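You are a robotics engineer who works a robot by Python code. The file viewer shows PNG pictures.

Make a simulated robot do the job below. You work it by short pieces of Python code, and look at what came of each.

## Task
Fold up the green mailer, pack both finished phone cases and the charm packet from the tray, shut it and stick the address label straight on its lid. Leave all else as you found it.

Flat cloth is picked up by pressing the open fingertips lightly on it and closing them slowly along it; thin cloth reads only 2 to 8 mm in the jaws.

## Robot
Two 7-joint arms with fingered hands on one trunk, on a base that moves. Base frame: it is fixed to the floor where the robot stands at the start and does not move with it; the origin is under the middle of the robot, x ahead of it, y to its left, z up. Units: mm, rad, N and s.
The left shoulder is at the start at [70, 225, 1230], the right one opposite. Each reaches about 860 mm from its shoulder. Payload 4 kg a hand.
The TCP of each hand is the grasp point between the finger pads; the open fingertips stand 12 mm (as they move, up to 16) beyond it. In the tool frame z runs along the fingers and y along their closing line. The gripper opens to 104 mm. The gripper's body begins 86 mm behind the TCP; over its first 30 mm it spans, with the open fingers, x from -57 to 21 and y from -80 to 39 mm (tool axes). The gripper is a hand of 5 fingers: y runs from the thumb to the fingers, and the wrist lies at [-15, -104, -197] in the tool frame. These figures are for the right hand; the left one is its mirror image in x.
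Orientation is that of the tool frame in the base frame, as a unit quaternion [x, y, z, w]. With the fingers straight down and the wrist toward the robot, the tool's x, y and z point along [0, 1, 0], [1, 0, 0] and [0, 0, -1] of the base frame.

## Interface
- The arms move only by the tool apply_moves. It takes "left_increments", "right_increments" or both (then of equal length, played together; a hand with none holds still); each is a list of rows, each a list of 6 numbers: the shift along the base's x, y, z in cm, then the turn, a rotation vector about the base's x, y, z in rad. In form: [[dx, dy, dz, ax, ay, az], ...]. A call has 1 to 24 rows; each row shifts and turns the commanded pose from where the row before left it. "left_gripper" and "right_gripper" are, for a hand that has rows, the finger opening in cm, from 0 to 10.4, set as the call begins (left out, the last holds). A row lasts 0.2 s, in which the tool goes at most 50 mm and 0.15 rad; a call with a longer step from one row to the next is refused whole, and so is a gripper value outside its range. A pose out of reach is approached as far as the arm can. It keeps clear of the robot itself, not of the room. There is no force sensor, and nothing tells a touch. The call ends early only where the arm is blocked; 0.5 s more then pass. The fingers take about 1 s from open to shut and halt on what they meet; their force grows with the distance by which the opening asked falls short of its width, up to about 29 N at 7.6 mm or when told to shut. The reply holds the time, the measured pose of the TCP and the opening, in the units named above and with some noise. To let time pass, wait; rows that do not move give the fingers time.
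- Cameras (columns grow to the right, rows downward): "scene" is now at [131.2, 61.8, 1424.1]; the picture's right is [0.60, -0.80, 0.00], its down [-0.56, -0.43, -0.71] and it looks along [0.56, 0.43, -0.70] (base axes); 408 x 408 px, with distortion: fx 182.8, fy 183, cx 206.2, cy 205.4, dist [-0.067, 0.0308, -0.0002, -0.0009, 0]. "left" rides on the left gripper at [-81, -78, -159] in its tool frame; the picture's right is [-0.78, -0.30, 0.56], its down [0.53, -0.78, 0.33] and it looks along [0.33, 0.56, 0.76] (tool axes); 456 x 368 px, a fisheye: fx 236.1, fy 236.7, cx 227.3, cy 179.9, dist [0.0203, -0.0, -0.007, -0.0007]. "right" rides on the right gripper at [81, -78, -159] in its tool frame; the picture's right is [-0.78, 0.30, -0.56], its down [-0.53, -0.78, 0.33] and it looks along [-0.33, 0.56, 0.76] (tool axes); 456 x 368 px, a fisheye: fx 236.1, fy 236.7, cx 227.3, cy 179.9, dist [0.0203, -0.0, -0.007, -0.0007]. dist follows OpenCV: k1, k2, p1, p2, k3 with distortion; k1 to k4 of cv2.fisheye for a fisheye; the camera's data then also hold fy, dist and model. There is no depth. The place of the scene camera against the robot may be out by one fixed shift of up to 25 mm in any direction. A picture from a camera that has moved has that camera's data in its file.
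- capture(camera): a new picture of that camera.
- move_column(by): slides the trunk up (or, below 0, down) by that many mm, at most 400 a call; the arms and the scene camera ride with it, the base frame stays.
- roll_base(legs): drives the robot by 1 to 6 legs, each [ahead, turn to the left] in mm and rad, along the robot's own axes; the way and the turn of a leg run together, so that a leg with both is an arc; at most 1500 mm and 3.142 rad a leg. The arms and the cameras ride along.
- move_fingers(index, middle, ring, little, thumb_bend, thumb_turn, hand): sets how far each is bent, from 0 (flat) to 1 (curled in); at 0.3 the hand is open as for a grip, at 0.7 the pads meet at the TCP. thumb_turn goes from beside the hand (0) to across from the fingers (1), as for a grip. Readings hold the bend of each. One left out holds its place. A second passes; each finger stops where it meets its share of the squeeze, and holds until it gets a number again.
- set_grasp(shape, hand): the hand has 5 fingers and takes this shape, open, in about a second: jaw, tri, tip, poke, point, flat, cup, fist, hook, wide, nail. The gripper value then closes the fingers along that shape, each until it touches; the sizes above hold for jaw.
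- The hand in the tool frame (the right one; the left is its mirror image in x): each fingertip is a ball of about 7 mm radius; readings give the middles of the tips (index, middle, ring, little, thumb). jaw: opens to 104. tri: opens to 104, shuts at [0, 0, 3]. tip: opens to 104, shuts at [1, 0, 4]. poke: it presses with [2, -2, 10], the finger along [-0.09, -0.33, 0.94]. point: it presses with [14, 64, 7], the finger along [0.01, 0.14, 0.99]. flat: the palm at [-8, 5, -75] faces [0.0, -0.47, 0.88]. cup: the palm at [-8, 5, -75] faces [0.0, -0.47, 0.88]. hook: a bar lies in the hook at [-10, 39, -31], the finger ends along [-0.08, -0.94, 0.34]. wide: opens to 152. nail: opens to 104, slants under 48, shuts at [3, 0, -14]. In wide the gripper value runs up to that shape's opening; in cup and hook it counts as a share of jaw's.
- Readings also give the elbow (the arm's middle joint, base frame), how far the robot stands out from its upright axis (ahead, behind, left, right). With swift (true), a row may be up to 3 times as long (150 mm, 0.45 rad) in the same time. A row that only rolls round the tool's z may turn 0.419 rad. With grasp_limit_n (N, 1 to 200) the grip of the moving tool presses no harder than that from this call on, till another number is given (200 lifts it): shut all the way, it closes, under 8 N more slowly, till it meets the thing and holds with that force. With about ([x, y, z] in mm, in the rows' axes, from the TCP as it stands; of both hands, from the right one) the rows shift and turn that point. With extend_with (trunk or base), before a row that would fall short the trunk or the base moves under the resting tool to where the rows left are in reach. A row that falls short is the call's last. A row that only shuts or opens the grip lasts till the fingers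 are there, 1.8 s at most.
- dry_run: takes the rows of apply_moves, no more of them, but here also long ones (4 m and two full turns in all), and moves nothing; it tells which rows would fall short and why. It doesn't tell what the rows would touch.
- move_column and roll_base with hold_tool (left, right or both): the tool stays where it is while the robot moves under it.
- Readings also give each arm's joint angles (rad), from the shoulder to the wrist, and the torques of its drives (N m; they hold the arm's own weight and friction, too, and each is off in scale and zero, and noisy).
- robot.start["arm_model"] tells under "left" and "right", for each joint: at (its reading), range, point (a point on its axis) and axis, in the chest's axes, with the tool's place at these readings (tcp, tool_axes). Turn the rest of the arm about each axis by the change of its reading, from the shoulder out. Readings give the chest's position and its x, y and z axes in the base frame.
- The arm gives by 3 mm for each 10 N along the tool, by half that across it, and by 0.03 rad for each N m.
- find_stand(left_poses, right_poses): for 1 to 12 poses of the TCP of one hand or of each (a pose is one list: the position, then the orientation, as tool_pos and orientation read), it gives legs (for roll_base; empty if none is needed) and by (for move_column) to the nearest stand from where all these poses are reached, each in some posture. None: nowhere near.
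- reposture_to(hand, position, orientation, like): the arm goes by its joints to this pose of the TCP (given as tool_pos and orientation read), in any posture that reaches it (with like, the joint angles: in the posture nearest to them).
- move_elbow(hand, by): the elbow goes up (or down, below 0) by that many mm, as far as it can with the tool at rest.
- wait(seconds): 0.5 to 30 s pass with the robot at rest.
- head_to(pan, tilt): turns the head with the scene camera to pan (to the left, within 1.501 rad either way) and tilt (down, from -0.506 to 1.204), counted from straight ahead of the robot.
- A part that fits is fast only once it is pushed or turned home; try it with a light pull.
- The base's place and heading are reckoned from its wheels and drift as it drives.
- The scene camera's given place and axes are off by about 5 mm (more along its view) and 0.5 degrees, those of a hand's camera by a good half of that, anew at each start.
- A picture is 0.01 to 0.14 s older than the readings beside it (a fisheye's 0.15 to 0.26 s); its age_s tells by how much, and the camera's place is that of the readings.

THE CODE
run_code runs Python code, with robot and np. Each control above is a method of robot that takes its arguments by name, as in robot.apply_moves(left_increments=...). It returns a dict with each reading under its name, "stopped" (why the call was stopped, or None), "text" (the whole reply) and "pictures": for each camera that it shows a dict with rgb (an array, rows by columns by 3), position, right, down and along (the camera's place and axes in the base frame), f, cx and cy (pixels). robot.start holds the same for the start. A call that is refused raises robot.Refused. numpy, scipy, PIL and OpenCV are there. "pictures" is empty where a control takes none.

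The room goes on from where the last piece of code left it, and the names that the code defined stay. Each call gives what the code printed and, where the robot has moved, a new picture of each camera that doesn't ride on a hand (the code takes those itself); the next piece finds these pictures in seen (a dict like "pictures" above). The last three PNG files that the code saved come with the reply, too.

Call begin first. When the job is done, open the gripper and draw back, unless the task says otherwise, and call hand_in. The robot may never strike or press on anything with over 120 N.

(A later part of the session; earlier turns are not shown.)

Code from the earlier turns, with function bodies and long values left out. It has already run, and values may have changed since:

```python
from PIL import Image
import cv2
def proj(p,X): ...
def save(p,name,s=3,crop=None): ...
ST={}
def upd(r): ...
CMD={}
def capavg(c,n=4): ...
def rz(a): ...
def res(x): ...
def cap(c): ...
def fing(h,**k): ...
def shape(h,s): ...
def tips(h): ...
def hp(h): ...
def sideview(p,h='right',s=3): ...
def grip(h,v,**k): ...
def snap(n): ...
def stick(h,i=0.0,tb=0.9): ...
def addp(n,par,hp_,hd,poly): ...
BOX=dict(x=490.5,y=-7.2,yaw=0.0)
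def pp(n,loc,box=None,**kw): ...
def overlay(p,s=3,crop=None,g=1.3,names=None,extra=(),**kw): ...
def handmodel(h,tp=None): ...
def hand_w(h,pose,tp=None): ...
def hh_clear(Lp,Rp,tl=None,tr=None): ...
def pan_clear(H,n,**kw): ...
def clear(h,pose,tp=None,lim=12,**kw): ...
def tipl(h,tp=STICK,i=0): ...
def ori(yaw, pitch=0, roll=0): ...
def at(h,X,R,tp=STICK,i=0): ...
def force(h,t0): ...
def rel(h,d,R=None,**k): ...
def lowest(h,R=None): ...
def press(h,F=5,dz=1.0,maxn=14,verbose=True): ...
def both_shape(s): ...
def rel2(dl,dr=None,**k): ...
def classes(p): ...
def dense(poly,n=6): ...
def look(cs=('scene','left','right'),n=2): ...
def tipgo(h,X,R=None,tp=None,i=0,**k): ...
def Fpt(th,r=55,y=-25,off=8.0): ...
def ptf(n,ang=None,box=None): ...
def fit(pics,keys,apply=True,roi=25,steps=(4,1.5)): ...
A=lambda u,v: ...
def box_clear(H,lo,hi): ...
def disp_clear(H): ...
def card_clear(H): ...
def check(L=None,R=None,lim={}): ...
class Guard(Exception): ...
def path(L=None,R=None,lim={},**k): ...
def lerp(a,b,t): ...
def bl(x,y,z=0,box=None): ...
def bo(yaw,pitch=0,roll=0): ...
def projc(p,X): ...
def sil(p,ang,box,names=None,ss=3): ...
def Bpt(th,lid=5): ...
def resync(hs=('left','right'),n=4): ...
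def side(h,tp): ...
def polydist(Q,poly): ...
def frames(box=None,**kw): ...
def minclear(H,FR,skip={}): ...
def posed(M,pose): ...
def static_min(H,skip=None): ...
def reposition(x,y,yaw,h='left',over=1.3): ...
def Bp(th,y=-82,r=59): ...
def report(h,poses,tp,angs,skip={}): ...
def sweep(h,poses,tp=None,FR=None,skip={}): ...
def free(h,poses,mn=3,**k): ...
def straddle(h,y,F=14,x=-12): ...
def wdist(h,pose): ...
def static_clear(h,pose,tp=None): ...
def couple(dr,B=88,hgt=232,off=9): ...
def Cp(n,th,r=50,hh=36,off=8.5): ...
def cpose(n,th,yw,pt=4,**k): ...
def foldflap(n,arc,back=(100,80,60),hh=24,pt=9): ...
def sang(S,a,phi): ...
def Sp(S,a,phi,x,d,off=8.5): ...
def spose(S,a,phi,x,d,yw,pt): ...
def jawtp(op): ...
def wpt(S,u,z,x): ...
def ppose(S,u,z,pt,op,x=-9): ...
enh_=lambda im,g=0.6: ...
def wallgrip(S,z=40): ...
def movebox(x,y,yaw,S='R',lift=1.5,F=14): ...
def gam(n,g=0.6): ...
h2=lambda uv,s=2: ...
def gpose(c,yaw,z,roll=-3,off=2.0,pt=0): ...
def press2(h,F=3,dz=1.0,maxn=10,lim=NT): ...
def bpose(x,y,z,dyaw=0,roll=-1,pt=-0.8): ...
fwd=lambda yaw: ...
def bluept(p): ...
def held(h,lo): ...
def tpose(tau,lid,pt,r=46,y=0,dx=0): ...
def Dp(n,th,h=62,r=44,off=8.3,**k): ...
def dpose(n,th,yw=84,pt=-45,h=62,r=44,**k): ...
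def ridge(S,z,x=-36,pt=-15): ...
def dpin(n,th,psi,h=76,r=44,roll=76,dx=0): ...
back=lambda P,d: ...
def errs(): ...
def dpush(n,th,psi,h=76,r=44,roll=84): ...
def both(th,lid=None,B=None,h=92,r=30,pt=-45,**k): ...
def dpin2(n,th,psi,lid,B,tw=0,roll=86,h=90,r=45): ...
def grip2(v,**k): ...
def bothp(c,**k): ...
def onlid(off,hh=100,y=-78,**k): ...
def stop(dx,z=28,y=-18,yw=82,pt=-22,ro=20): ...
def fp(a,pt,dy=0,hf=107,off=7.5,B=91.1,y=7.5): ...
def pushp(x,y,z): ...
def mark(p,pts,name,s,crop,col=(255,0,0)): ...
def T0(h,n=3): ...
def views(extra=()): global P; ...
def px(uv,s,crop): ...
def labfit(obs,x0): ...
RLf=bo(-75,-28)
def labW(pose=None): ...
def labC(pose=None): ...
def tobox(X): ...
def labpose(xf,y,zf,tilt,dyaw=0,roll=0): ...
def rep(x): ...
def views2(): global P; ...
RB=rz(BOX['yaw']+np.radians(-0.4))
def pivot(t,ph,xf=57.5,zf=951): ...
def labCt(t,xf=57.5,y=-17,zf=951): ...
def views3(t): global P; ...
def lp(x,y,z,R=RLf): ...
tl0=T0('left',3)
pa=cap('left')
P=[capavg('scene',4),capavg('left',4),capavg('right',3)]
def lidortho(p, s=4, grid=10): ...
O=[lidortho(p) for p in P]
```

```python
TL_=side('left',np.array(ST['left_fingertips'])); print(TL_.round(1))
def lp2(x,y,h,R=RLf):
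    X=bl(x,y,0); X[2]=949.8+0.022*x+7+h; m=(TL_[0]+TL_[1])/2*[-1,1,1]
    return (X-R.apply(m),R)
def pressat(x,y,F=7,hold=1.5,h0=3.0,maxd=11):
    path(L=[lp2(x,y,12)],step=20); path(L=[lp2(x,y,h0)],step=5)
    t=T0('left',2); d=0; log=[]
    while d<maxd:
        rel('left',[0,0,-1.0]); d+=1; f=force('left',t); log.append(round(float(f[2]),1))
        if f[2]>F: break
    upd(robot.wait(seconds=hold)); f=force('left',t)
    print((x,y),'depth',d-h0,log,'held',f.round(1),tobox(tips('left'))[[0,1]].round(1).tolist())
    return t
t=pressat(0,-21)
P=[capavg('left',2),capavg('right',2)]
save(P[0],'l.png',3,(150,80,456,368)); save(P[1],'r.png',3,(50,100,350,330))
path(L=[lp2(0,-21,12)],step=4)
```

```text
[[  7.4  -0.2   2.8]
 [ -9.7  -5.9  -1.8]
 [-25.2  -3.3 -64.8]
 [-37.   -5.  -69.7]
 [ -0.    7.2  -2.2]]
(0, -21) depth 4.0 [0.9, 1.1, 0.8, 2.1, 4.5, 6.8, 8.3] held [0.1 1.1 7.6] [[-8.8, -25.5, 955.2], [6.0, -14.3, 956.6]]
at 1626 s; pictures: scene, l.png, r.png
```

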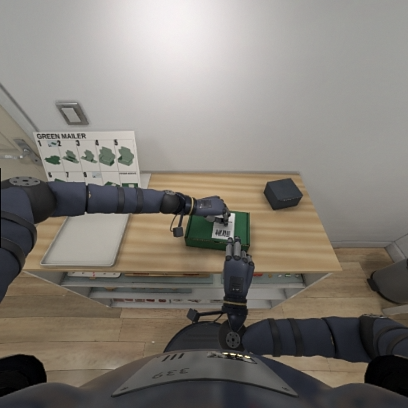

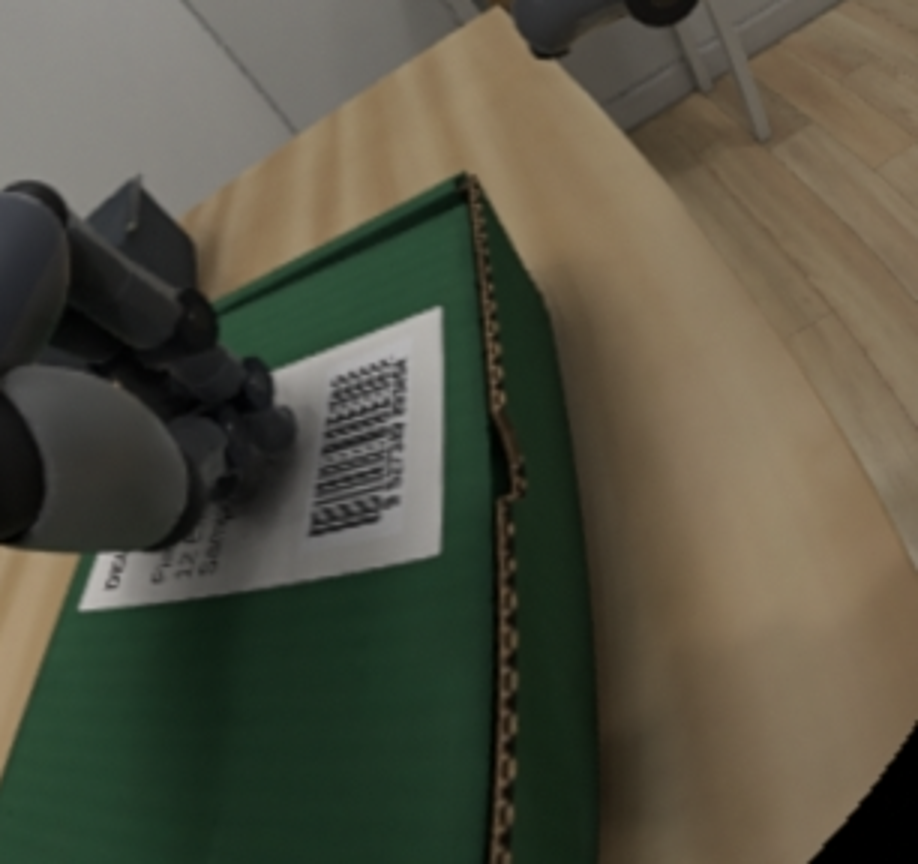

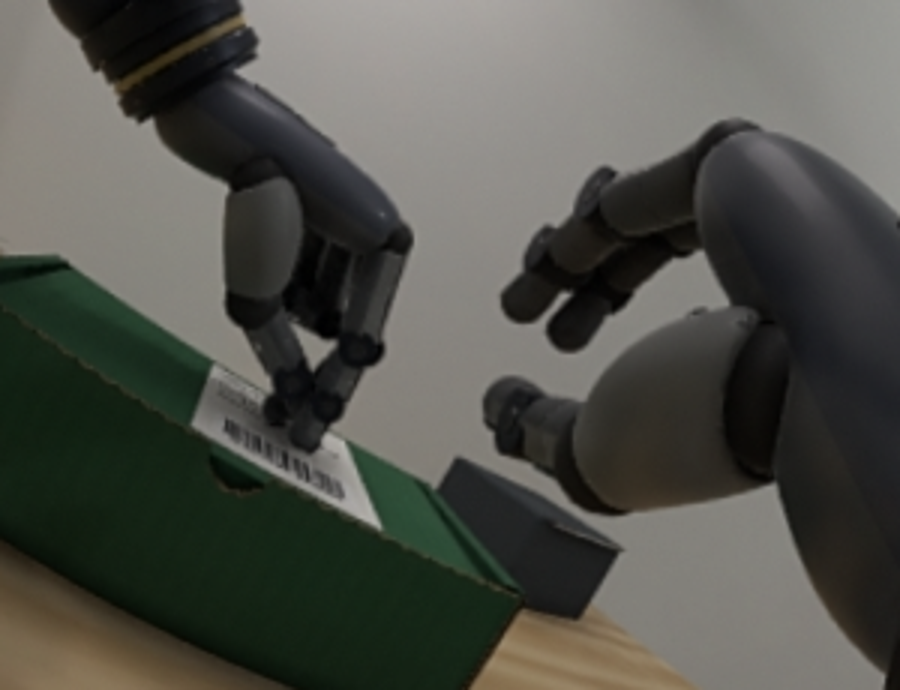

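```python
path(R=[(np.array([400,-230,1040.]),ori(15,-55))],step=25)
for x,y in ((38,2),(38,-21),(38,-44),(0,-44),(-38,-44),(-38,-21),(-38,2),(0,2)):
    TL_=side('left',np.array(ST['left_fingertips']))
    pressat(x,y,F=6.5,hold=1.2)
    path(L=[(CMD['left'][0]+[0,0,14],None)],step=5)
print(TL_.round(1))
path(L=[(bl(45,30,125),RLf)],step=15)
upd(robot.wait(seconds=0.7))
P=[capavg('scene',4),capavg('left',4),capavg('right',3)]
O=[lidortho(p) for p in P]
Image.fromarray(O[1]).save('l.png'); save(P[2],'r.png',2); save(P[0],'s.png',6,(160,170,320,280))
```

```text
(38, 2) depth 3.0 [1.0, 0.3, 2.0, 3.1, 5.1, 6.6] held [0.1 0.8 5.8] [[29.5, -2.5, 958.4], [45.0, 10.2, 959.2]]
(38, -21) depth 4.0 [0.8, 0.7, 1.7, 2.2, 4.9, 5.7, 8.0] held [-0.2  0.4  7.2] [[29.4, -26.7, 957.8], [44.2, -15.0, 959.1]]
(38, -44) depth 4.0 [-0.3, 0.2, 1.2, 1.9, 4.0, 6.3, 7.7] held [-0.2 -0.1  6.9] [[29.3, -48.1, 957.7], [44.0, -36.4, 959.0]]
(0, -44) depth 5.0 [0.7, 0.6, 0.9, 2.1, 3.0, 5.4, 6.3, 7.4] held [0.2 0.6 8. ] [[-8.0, -49.2, 956.8], [7.6, -38.5, 958.1]]
(-38, -44) depth 5.0 [1.1, 1.3, 1.3, 0.9, 2.9, 4.6, 5.4, 7.7] held [0.2 1.3 6.4] [[-46.1, -49.7, 955.4], [-31.1, -37.3, 955.9]]
(-38, -21) depth 5.0 [1.1, 1.0, 0.9, 0.9, 3.4, 5.2, 4.4, 7.2] held [0.1 1.3 6.6] [[-46.4, -27.0, 955.7], [-31.4, -14.6, 956.2]]
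(-38, 2) depth 5.0 [1.0, 1.6, 0.8, 1.1, 2.8, 2.4, 4.3, 7.0] held [0.4 0.1 5.9] [[-45.5, -3.3, 954.1], [-30.4, 9.1, 954.6]]
(0, 2) depth 5.0 [0.9, -0.2, 0.7, 0.9, 2.6, 4.9, 6.2, 7.7] held [-0.4  1.   6.9] [[-9.1, -3.5, 954.5], [5.9, 8.9, 955.0]]
[[  7.4  -0.2   2.8]
 [-10.2  -7.3  -1.5]
 [-25.2  -3.3 -64.8]
 [-37.   -5.  -69.7]
 [ -0.    7.2  -2.2]]
at 1690 s; pictures: scene, l.png, r.png, s.png
```

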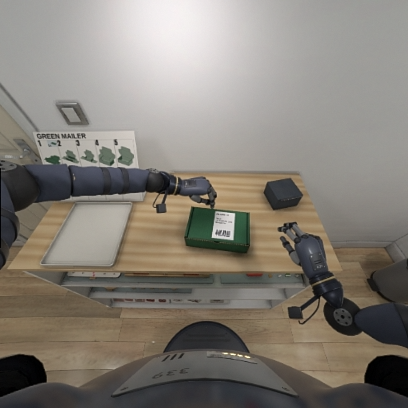

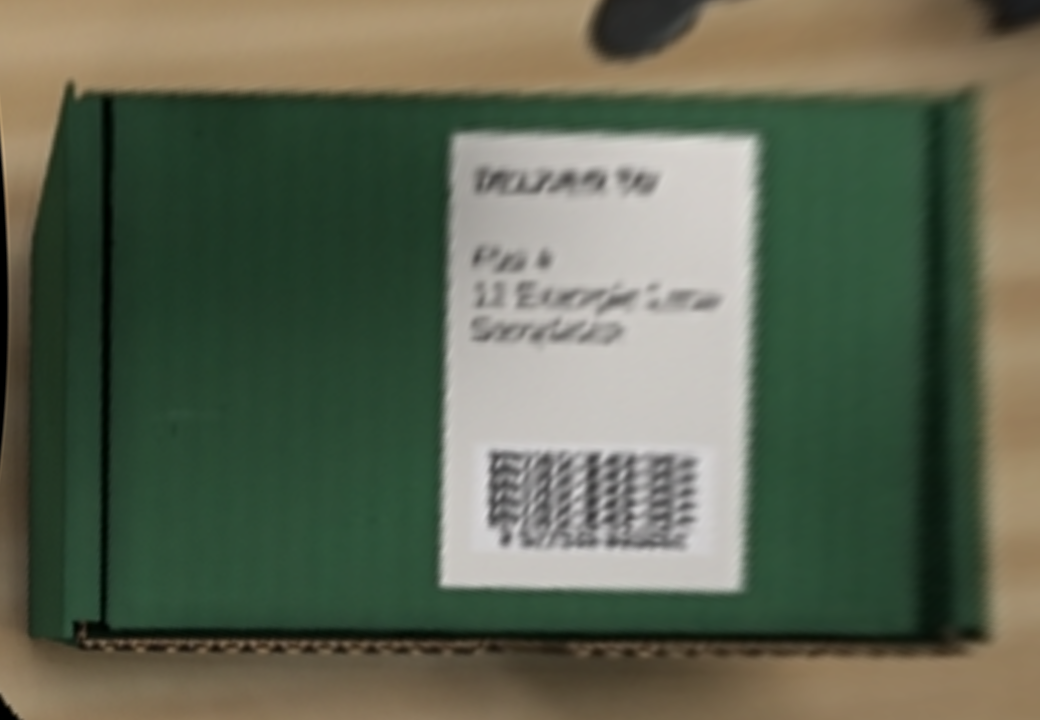

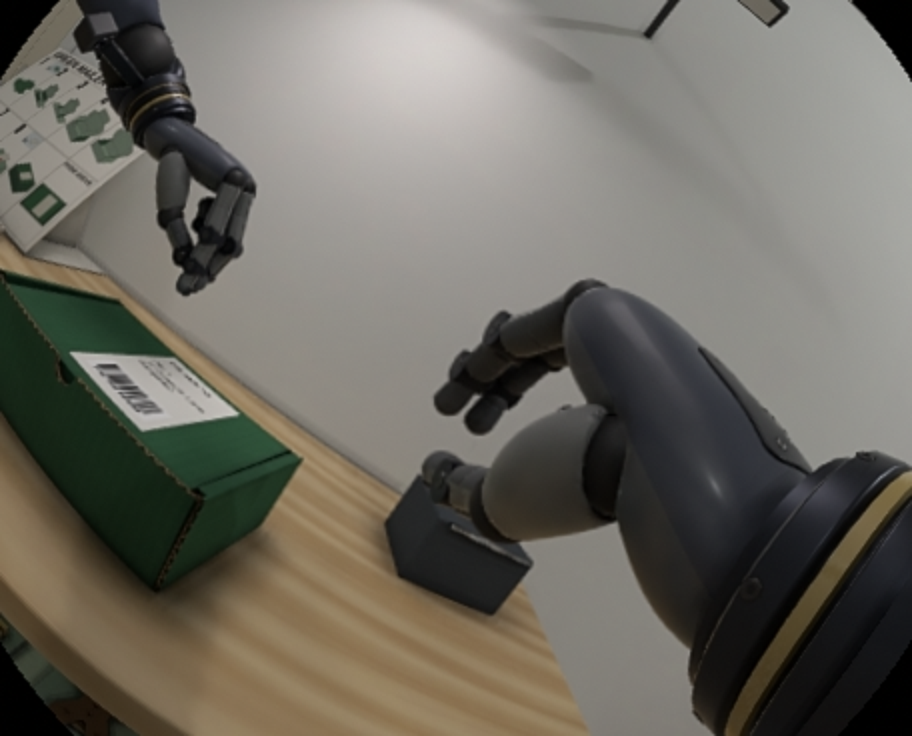

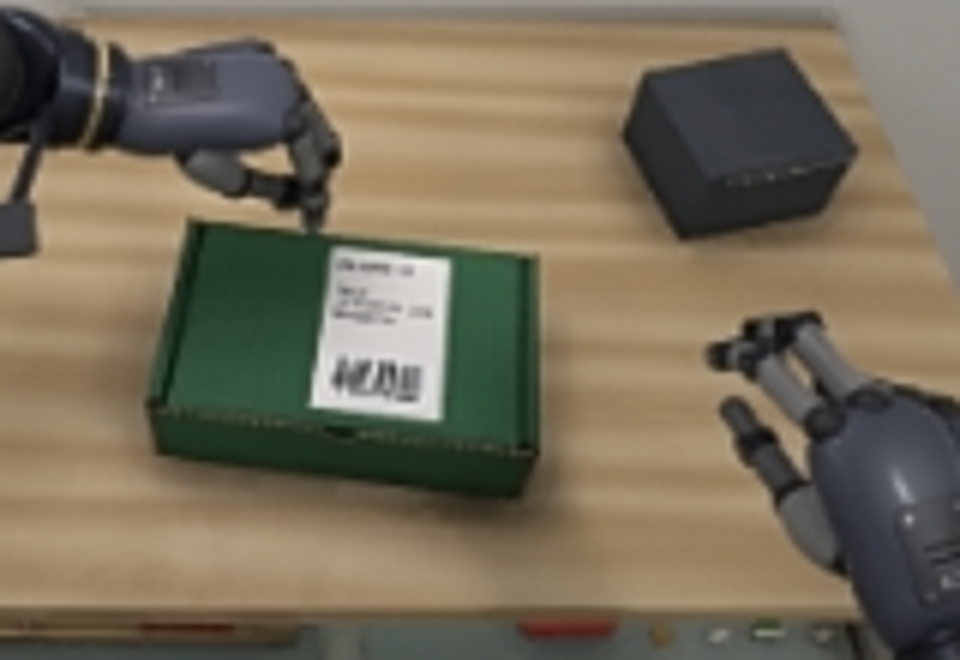

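```python
def edges(p):
    o=lidortho(p).astype(float); w=o.min(2); m=(w>110)&(o[...,2]>0.9*o[...,0])
    m[:105]=0; m[620:]=0; m[:,:380]=0; m[:,850:]=0
    return o
PB=P
TL_=side('left',np.array(ST['left_fingertips']))
t=pressat(10,-15,F=2.5,hold=0.6)
for i in range(6):
    rel('left',RB.apply([0,-1.2,0])); upd(robot.apply_moves(left_increments=[[0]*6])); f=RB.inv().apply(force('left',t))
    print(i,f.round(1),tobox(tips('left'))[[0,1]].round(1).tolist())
path(L=[(CMD['left'][0]+[0,0,14],None)],step=5)
path(L=[(bl(45,30,125),RLf)],step=15)
upd(robot.wait(seconds=0.7))
P=[capavg('scene',4),capavg('left',4),capavg('right',3)]
Image.fromarray(lidortho(P[1])).save('l.png')
a=np.hstack([PB[2]['rgb'][150:310,0:170],P[2]['rgb'][150:310,0:170]]); Image.fromarray(a).resize((a.shape[1]*3,a.shape[0]*3),Image.BICUBIC).save('r.png')
```

```text
(10, -15) depth 4.0 [0.2, 0.7, 0.5, -0.1, 2.1, 2.0, 4.5] held [ 0.3 -0.6  3.6] [[0.4, -20.7, 956.4], [15.4, -8.3, 956.9]]
0 [0.2 0.1 5.4] [[-0.9, -21.8, 957.1], [14.5, -8.3, 957.0]]
1 [-0.5  1.6  4.8] [[-1.2, -19.9, 956.7], [14.6, -8.6, 957.0]]
2 [-0.2  1.4  4. ] [[-0.3, -21.5, 956.3], [15.4, -10.1, 956.7]]
3 [-0.7  2.2  5.5] [[1.4, -22.6, 956.5], [17.2, -11.5, 958.4]]
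4 [-0.4  2.1  4.5] [[1.5, -22.9, 956.4], [17.3, -11.8, 958.3]]
5 [-0.6  2.2  4.7] [[0.6, -24.9, 956.7], [16.4, -13.7, 958.6]]
at 1704 s; pictures: scene, l.png, r.png
```

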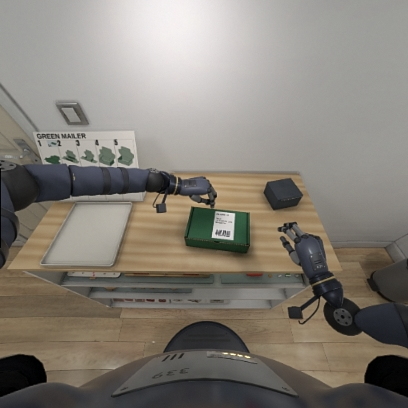

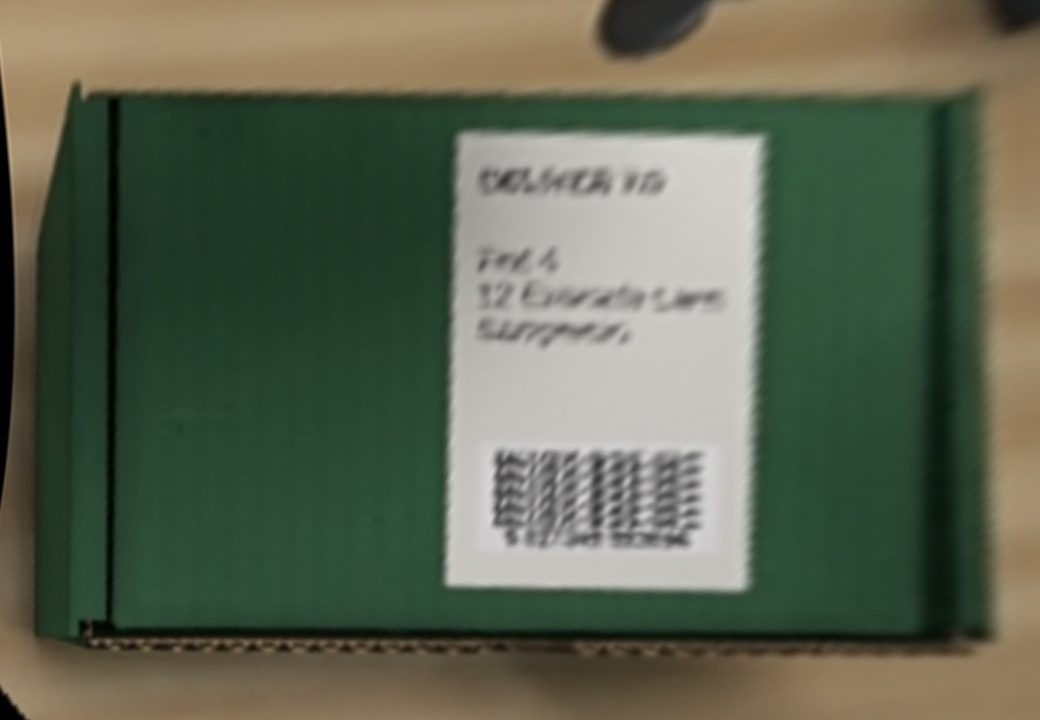

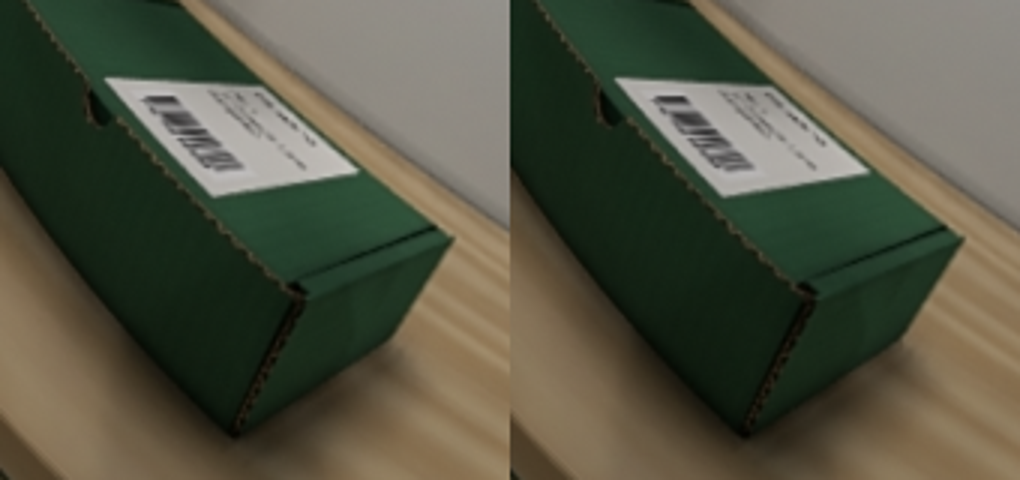

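```python
TL_=side('left',np.array(ST['left_fingertips']))
pressat(38,-21,F=16,hold=3,maxd=15)
path(L=[(CMD['left'][0]+[0,0,20],None)],step=5)
TL_=side('left',np.array(ST['left_fingertips']))
pressat(8,-19,F=12,hold=3,maxd=13)
path(L=[(CMD['left'][0]+[0,0,18],None)],step=5)
path(L=[(bl(45,30,125),RLf)],step=15)
upd(robot.wait(seconds=0.7))
P=[capavg('scene',4),capavg('left',4),capavg('right',3)]
Image.fromarray(lidortho(P[1])).save('l.png')
a=np.hstack([PB[2]['rgb'][130:310,0:170],P[2]['rgb'][130:310,0:170]]); Image.fromarray(a).resize((a.shape[1]*3,a.shape[0]*3),Image.BICUBIC).save('r.png')
```

```text
(38, -21) depth 11.0 [0.5, 0.2, 0.3, 2.8, 3.3, 4.9, 6.7, 8.0, 9.9, 8.7, 10.0, 13.1, 14.6, 16.6] held [-1.2  2.7 15.8] [[29.3, -27.5, 957.0], [44.7, -15.9, 958.9]]
(8, -19) depth 9.0 [-0.3, 1.2, 0.6, 1.0, 2.8, 4.8, 4.3, 6.1, 7.2, 9.7, 11.3, 13.1] held [ 0.6  0.3 12.4] [[-1.6, -24.5, 956.3], [14.3, -13.5, 958.6]]
at 1730 s; pictures: scene, l.png, r.png
```

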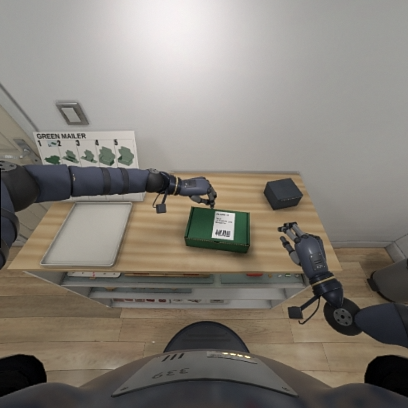

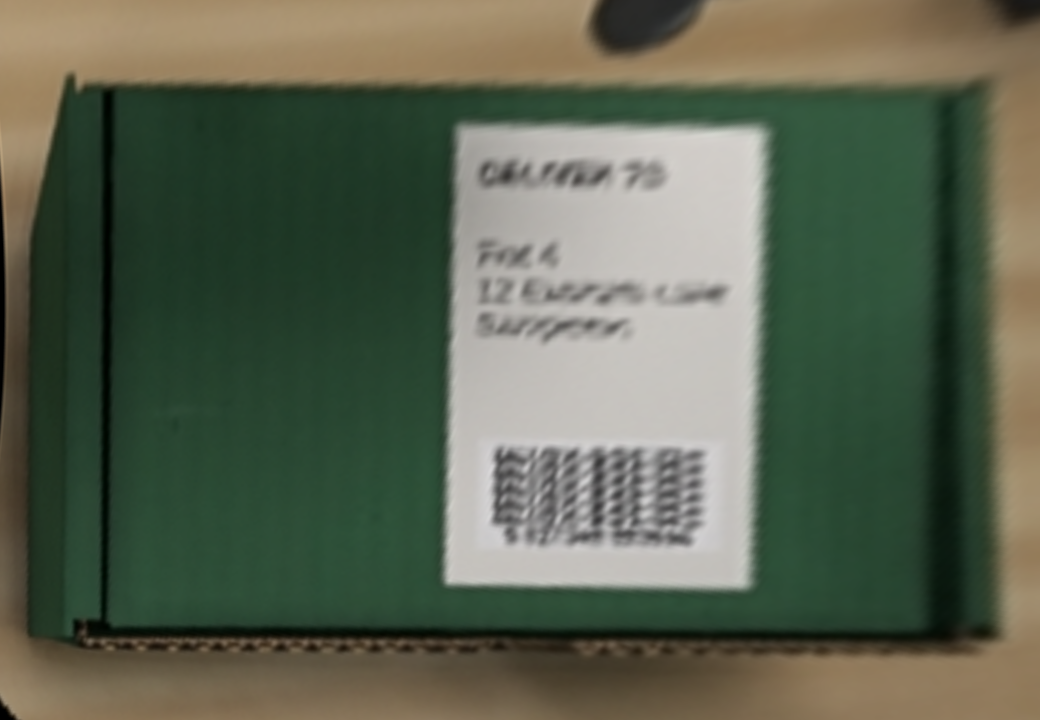

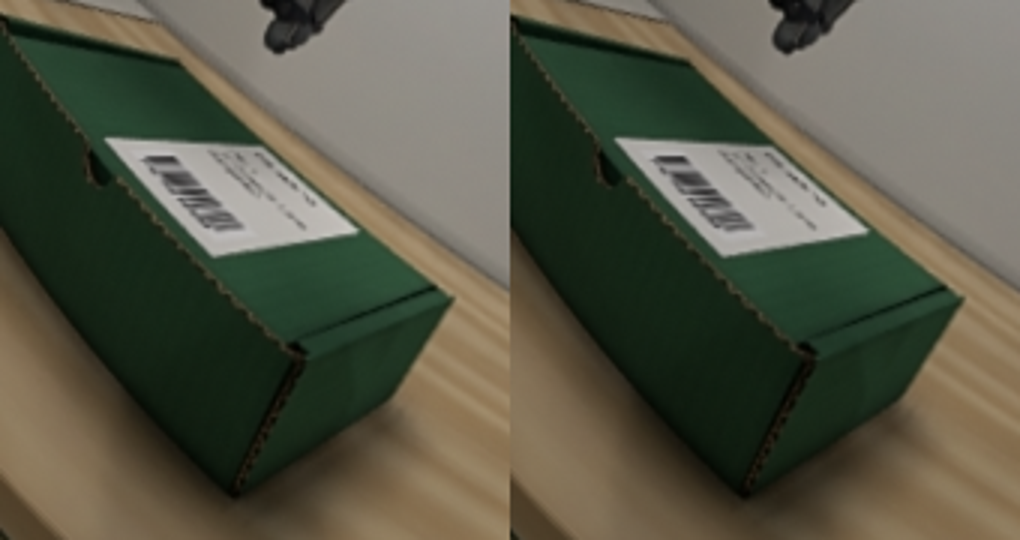

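```python
upd(robot.move_fingers(index=0.62,middle=0.62,thumb_turn=0.0,thumb_bend=0.15,hand='right')); upd(robot.wait(seconds=1))
print(ST['right_bend'],np.array(ST['right_fingertips']).round(1))
free('left',[(bl(45,110,150),RLf)])
TR_=np.array(ST['right_fingertips']); RR=bo(0,-58)
def rp2(x,y,h,R=RR):
    X=bl(x,y,0); X[2]=949.8+0.022*x+7+h; m=(TR_[0]+TR_[1])/2
    return (X-R.apply(m),R)
ps=rp2(-8,-21,0); H=hand_w('right',ps); print(clear('right',ps,lim=20),static_clear('right',ps)); print(tobox(ps[0]+ps[1].apply(TR_)).round(1))
free('right',[(np.array([420,-170,1050.]),bo(5,-58)),rp2(-8,-21,50),rp2(-8,-21,20)],step=25)
upd(robot.wait(seconds=0.6))
P=look(); save(P[1],'l.png',2); save(P[2],'r.png',2)
```

```text
[0.62, 0.62, 1.0, 1.0, 0.33, 0.89] [[  5.5  17.8   4.4]
 [-10.8  18.2   3.6]
 [-24.7  -4.3 -65.7]
 [-35.7  -5.3 -69.8]
 [ 14.3 -66.4  -1.3]]
{'base': (-4.0, 72), 'F': (-6.8, 71), 'lid': (0.2, 9), 'T': (-7.5, 71), 'table': (-1.7, 72)} {'disp': np.float64(253.23371100833606), 'card': np.float64(385.99840513865337), 'tray': np.float64(266.6471760710693), 'table': np.float64(-1.687391256862952), 'wall': np.float64(357.7843222308654), 'near': np.float64(222.9362929838042), 'far': np.float64(173.0637070161958)}
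[[ -7.8 -12.8 956.2]
 [ -8.2 -29.1 957. ]
 [-78.9 -43.1 974.6]
 [-82.9 -54.  976. ]
 [-60.5   3.7 886. ]]
Traceback (most recent call last):
  File "code220", line 9, in <module>
    free('right',[(np.array([420,-170,1050.]),bo(5,-58)),rp2(-8,-21,50),rp2(-8,-21,20)],step=25)
    ~~~~^^^^^^^^^^^^^^^^^^^^^^^^^^^^^^^^^^^^^^^^^^^^^^^^^^^^^^^^^^^^^^^^^^^^^^^^^^^^^^^^^^^^^^^^
  File "code67", line 13, in free
    if c[0]<mn: raise Guard('mailer '+str(c))
                ^^^^^^^^^^^^^^^^^^^^^^^^^^^^^
Guard: mailer (np.float64(-8.2), 'F', 69, 2, 1, 4)
at 1733 s; pictures: scene
```

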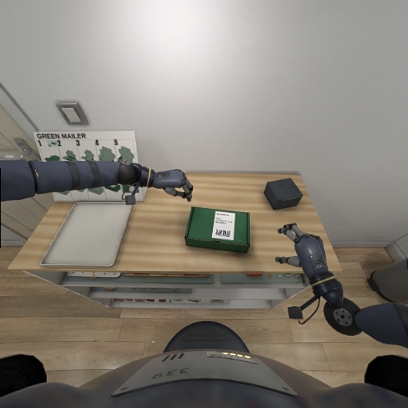

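```python
upd(robot.apply_moves(right_increments=[[0]*6],grasp_limit_n=200))
for _ in range(2):
    upd(robot.move_fingers(index=0.62,middle=0.62,thumb_turn=0.0,thumb_bend=0.3,hand='right')); upd(robot.wait(seconds=1))
    print(ST['right_bend'],np.array(ST['right_fingertips']).round(1).tolist())
TR_=np.array(ST['right_fingertips'])
ps=rp2(-8,-21,0); print(clear('right',ps,lim=20)); print(tobox(ps[0]+ps[1].apply(TR_)).round(1))
P=look(); save(P[2],'r.png',2)
```

```text
[0.62, 0.62, 1.0, 1.0, 0.34, 0.03] [[5.5, 17.8, 4.4], [-10.8, 18.2, 3.6], [-24.7, -4.3, -65.7], [-35.7, -5.3, -69.8], [108.2, -29.4, -79.9]]
[0.62, 0.62, 1.0, 1.0, 0.34, 0.03] [[5.5, 17.8, 4.4], [-10.8, 18.2, 3.6], [-24.7, -4.3, -65.7], [-35.7, -5.3, -69.8], [108.2, -29.4, -79.9]]
{'F': (-1.2, 66), 'lid': (0.2, 9), 'T': (4.9, 53)}
[[  -7.8  -12.8  956.2]
 [  -8.2  -29.1  957. ]
 [ -78.9  -43.1  974.6]
 [ -82.9  -54.   976. ]
 [-104.3   89.8  960.9]]
at 1739 s; pictures: scene, r.png
```

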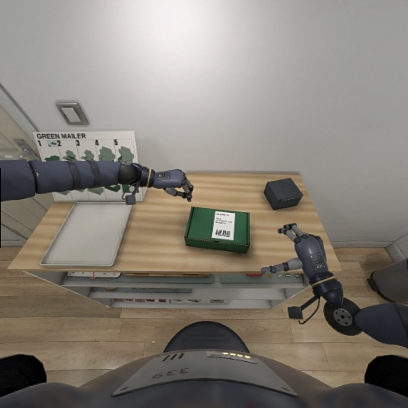

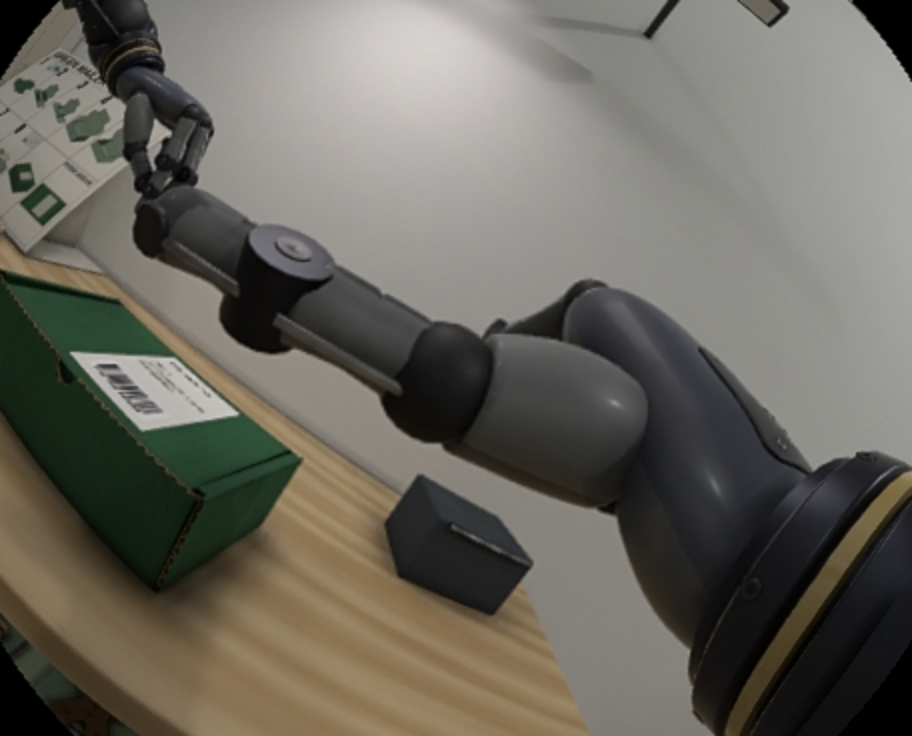

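```python
RR=bo(0,-55)
def rp2(x,y,h):
    X=bl(x,y,0); X[2]=949.8+0.022*x+7+h; m=(TR_[0]+TR_[1])/2
    return (X-RR.apply(m),RR)
print(clear('right',rp2(-20,-21,0),lim=20))
free('right',[(np.array([420,-200,1060.]),bo(5,-55)),rp2(-20,-21,60),rp2(-20,-21,15)],step=25)
path(R=[rp2(-20,-21,4)],step=4)
upd(robot.wait(seconds=0.6)); PA=[capavg('scene',3),capavg('left',3)]
tr0=T0('right',3)
for i in range(12):
    rel('right',[0,0,-0.8]); upd(robot.apply_moves(right_increments=[[0]*6])); f=force('right',tr0)
    print(round(CMD['right'][0][2],1),tobox(tips('right'))[[0,1],2].round(1),f.round(1))
    if f[2]>2.2: break
save(cap('left'),'l.png',3,(170,100,456,340))
```

```text
{'F': (4.8, 37), 'lid': (0.3, 9), 'T': (5.5, 37)}
947.1 [958.8 958.4] [ 0.6 -0.6 -0.2]
946.3 [958.8 958.4] [ 0.9 -0.1  0.1]
945.5 [957.6 957.2] [ 1.5 -0.5 -0.4]
944.7 [957.9 957.5] [-0.6 -0.2  0.1]
943.9 [954.  954.4] [ 1.5 -0.2 -0.2]
943.1 [954.1 954.5] [ 0.7 -0.2 -0.3]
942.3 [954.1 954.2] [1.  0.2 1.1]
941.5 [953.7 953.5] [-0.6 -0.8  3.7]
at 1752 s; pictures: scene, l.png
```

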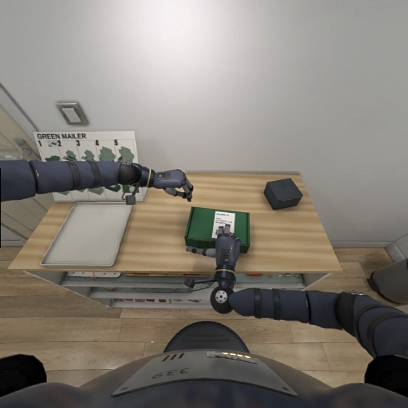

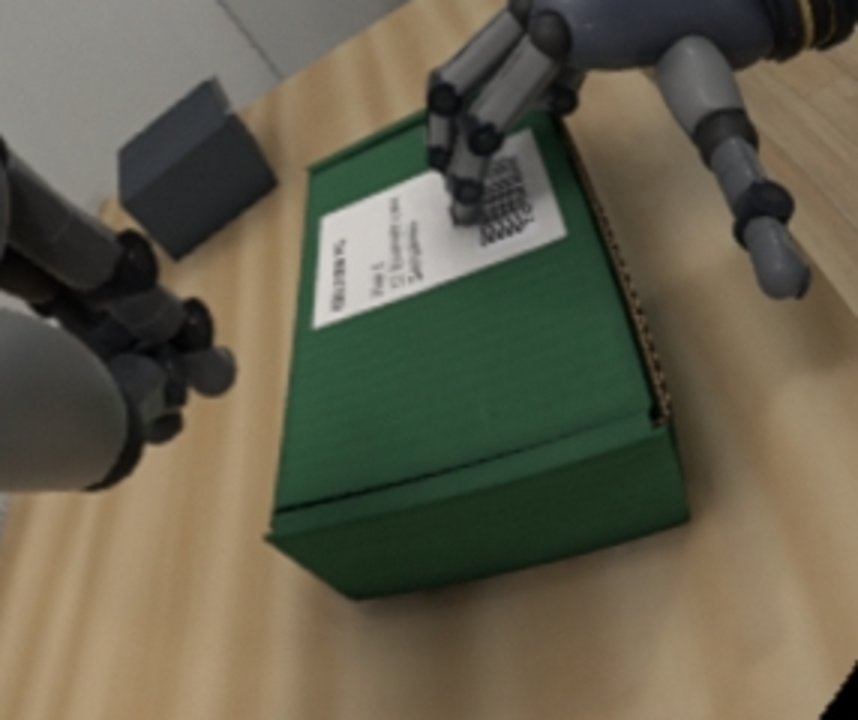

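```python
for i in range(7):
    rel('right',RB.apply([0,1.3,0])); upd(robot.apply_moves(right_increments=[[0]*6])); f=RB.inv().apply(force('right',tr0))
    print(i,f.round(1),tobox(tips('right'))[[0,1]].round(1).tolist())
rel('right',[0,0,16],step=3)
upd(robot.wait(seconds=0.6)); PC=[capavg('scene',3),capavg('left',3)]
A,B_=lidortho(PA[1]),lidortho(PC[1])
Image.fromarray(A).save('a.png'); Image.fromarray(B_).save('b.png')
ga=cv2.cvtColor(PA[1]['rgb'],cv2.COLOR_RGB2GRAY); gb=cv2.cvtColor(PC[1]['rgb'],cv2.COLOR_RGB2GRAY)
Image.fromarray(np.dstack([ga,gb,gb])).crop((220,100,420,320)).resize((800,880),Image.BICUBIC).save('d.png')
```

```text
0 [-0.1 -1.2  3.1] [[-19.2, -12.6, 954.3], [-18.6, -26.4, 956.3]]
1 [-0.  -0.1  2. ] [[-17.6, -10.4, 952.7], [-20.6, -28.7, 955.2]]
2 [ 0.8 -0.3  1.5] [[-17.4, -9.7, 957.2], [-21.1, -26.7, 955.8]]
3 [ 0.2 -0.4  3. ] [[-20.1, -6.4, 954.9], [-19.6, -24.3, 954.8]]
4 [-1.7  0.9  5.9] [[-21.8, -4.9, 956.5], [-19.0, -22.8, 954.4]]
5 [-0.5 -0.9  3.4] [[-18.4, -4.5, 954.4], [-19.1, -23.8, 955.8]]
6 [-0.9 -1.3  4.1] [[-17.9, -4.1, 954.4], [-18.8, -21.8, 953.8]]
at 1765 s; pictures: scene, a.png, b.png, d.png
```

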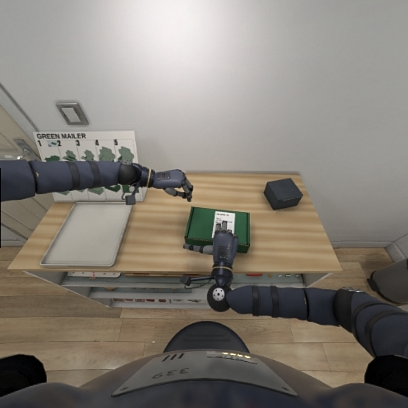

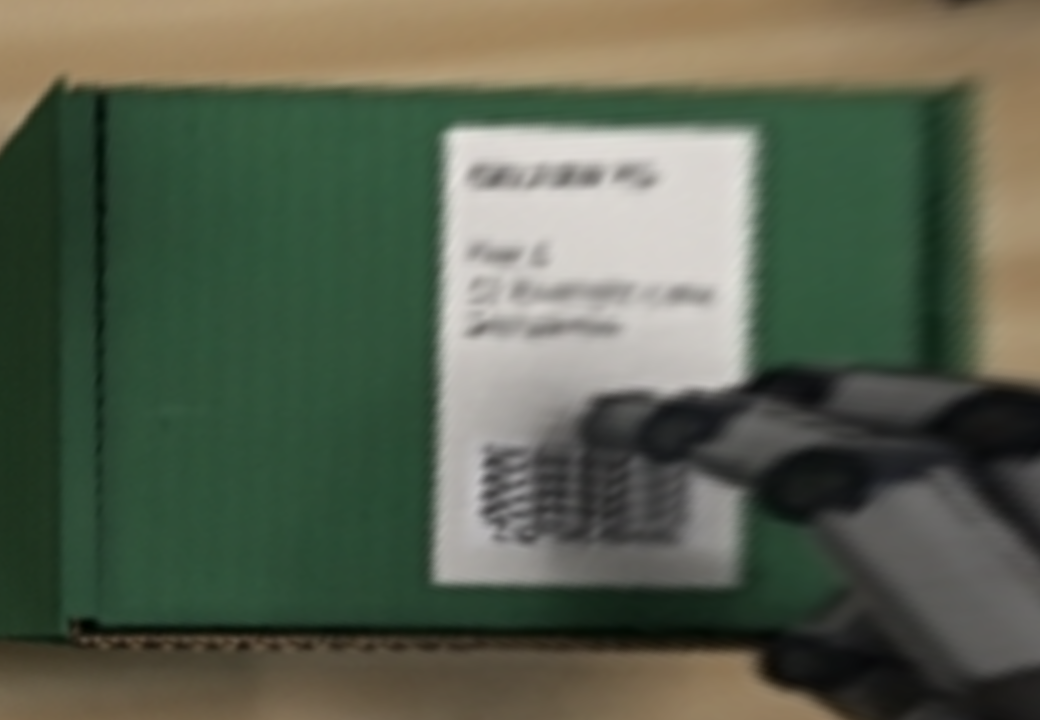

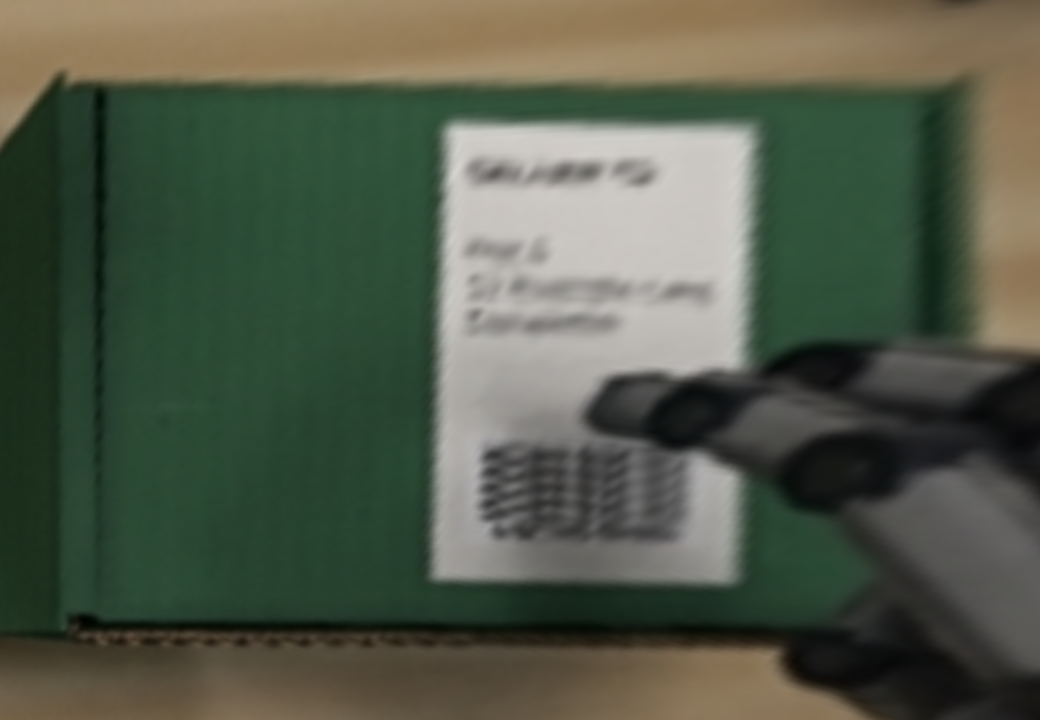

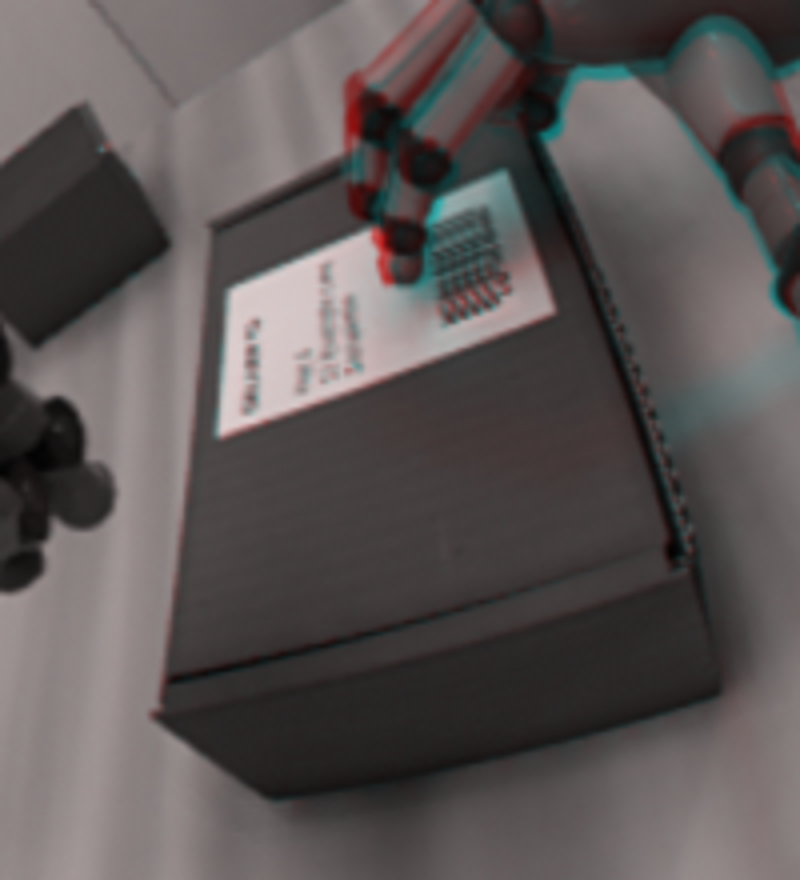

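```python
path(R=[rp2(-30,-25,60),rp2(-60,-30,110)],step=20)
upd(robot.move_fingers(index=0.0,middle=0.0,ring=0.0,little=0.0,hand='right')); upd(robot.wait(seconds=1.5))
TR_=np.array(ST['right_fingertips']); print(ST['right_bend'],TR_.round(1).tolist())
RR=bo(0,-26)
ps=rp2(10,-12,0); print(clear('right',ps,lim=20),wdist('right',ps)); print(tobox(ps[0]+ps[1].apply(TR_)).round(1))
print(tobox(ps[0]+ps[1].apply([[6,31,-79],[-11,31,-80],[-43,22,-85],[-8,5,-75],[5,-22,-92]])).round(1))
P=look(); save(P[1],'l.png',2); save(P[2],'r.png',2)
```

```text
[0.03, 0.01, 0.38, 0.6, 0.34, 0.03] [[11.2, 91.4, -18.5], [-11.0, 105.3, -20.0], [-29.1, 51.9, -14.8], [-42.2, 25.1, -18.1], [108.2, -29.4, -79.9]]
{'F': (4.7, 51), 'lid': (-5.0, 51), 'T': (-1.2, 51)} 409.1507832544457
[[   4.1   -0.9  953.3]
 [  15.9  -23.1  960.7]
 [ -29.8  -41.2  932.7]
 [ -55.3  -54.3  923.9]
 [-131.4   96.1  955.5]]
[[ -76.7   -6.1  981.2]
 [ -77.2  -23.1  982.1]
 [ -87.4  -55.1  982.6]
 [ -98.3  -20.1  966.2]
 [-130.1   -7.1  969.6]]
at 1769 s; pictures: scene, l.png, r.png
```

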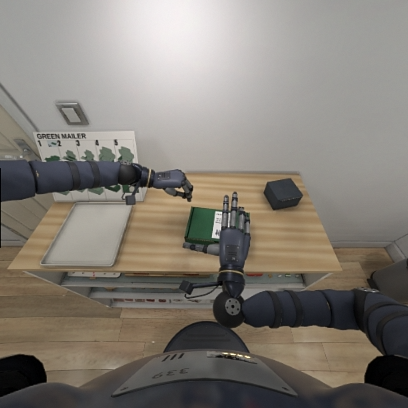

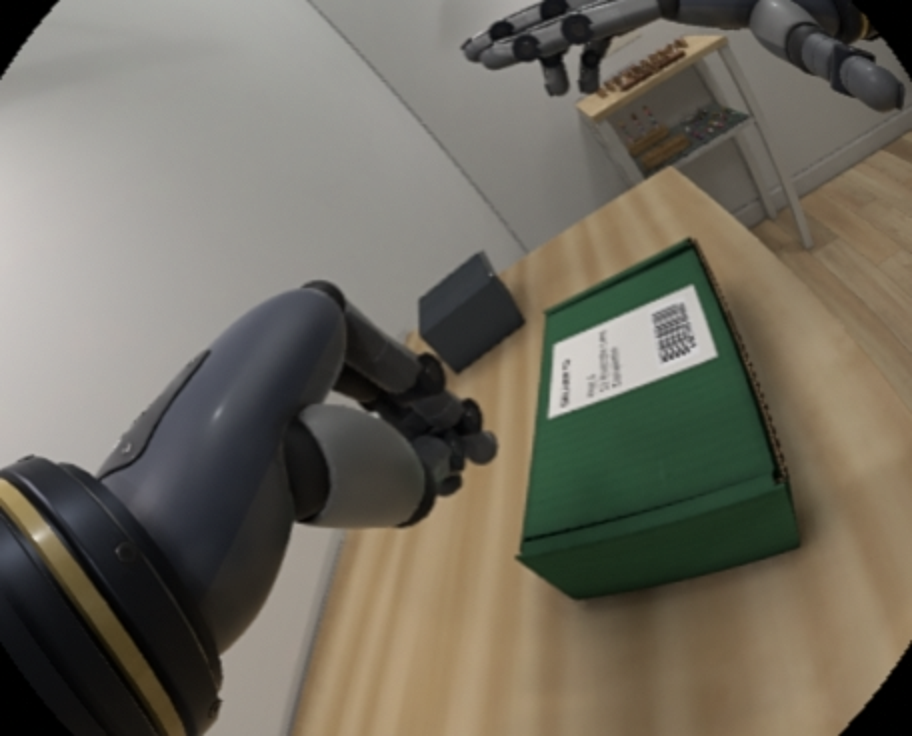

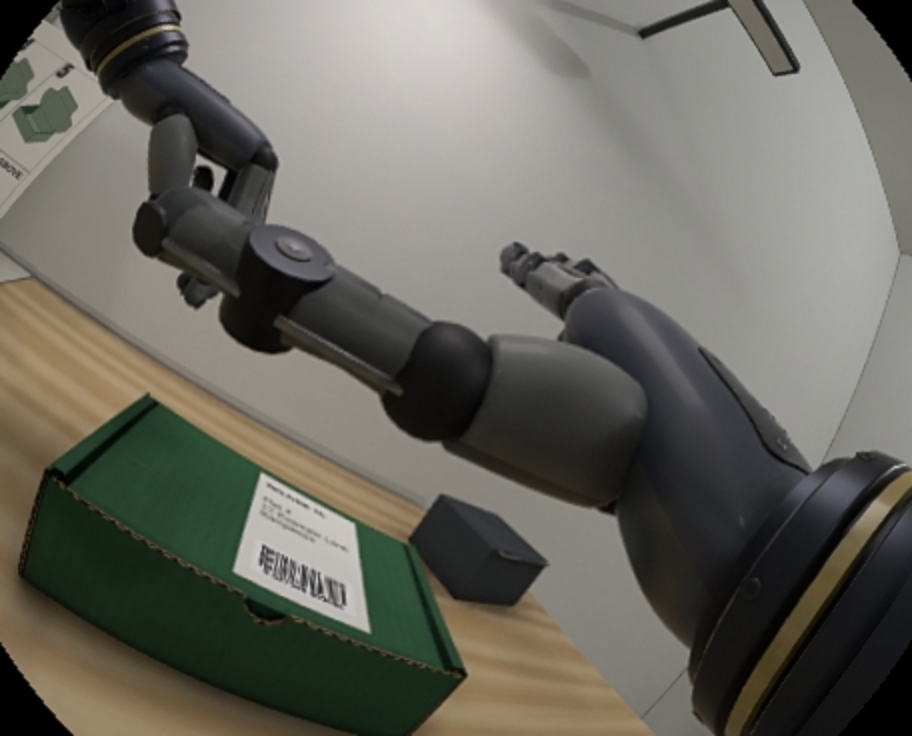

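```python
for _ in range(2):
    upd(robot.move_fingers(index=0.0,middle=0.0,ring=0.0,little=0.0,hand='right')); upd(robot.wait(seconds=0.8))
TR_=np.array(ST['right_fingertips']); print(ST['right_bend'],TR_.round(1).tolist())
RR=bo(0,-29)
def rp3(x,y,h):
    X=bl(x,y,0); X[2]=949.8+0.022*x+7+h; W_=RR.apply(TR_[:4]); m=W_[1].copy(); m[2]=W_[:,2].min()
    return (X-m,RR)
ps=rp3(10,-21,0); print(clear('right',ps,lim=20),wdist('right',ps)); print(tobox(ps[0]+ps[1].apply(TR_)).round(1))
print(tobox(ps[0]+ps[1].apply([[6,31,-79],[-11,31,-80],[-43,22,-85],[-8,5,-75],[5,-22,-92]])).round(1))
if max(ST['right_bend'][:4])<0.1:
    path(R=[rp3(10,-21,60),rp3(10,-21,14)],step=15)
    upd(robot.wait(seconds=0.6))
P=look(); save(P[1],'l.png',3,(170,60,456,340)); save(P[2],'r.png',2)
```

```text
[0.0, 0.01, 0.0, 0.0, 0.34, 0.03] [[11.9, 96.3, -24.6], [-11.0, 105.3, -20.0], [-33.5, 98.5, -24.1], [-53.7, 76.6, -38.3], [108.2, -29.4, -79.9]]
{'F': (11.8, 32), 'lid': (0.8, 9), 'T': (13.6, 32)} 420.52521081766207
[[  -0.1    1.9  957. ]
 [  10.   -21.   957.4]
 [   2.1  -43.5  957.6]
 [ -24.   -63.7  959.5]
 [-136.9   98.2  944.4]]
[[ -83.6   -4.   972.9]
 [ -84.1  -21.   973.8]
 [ -94.4  -53.   973.8]
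 [-104.4  -18.   956.8]
 [-136.2   -5.   958.6]]
at 1777 s; pictures: scene, l.png, r.png
```

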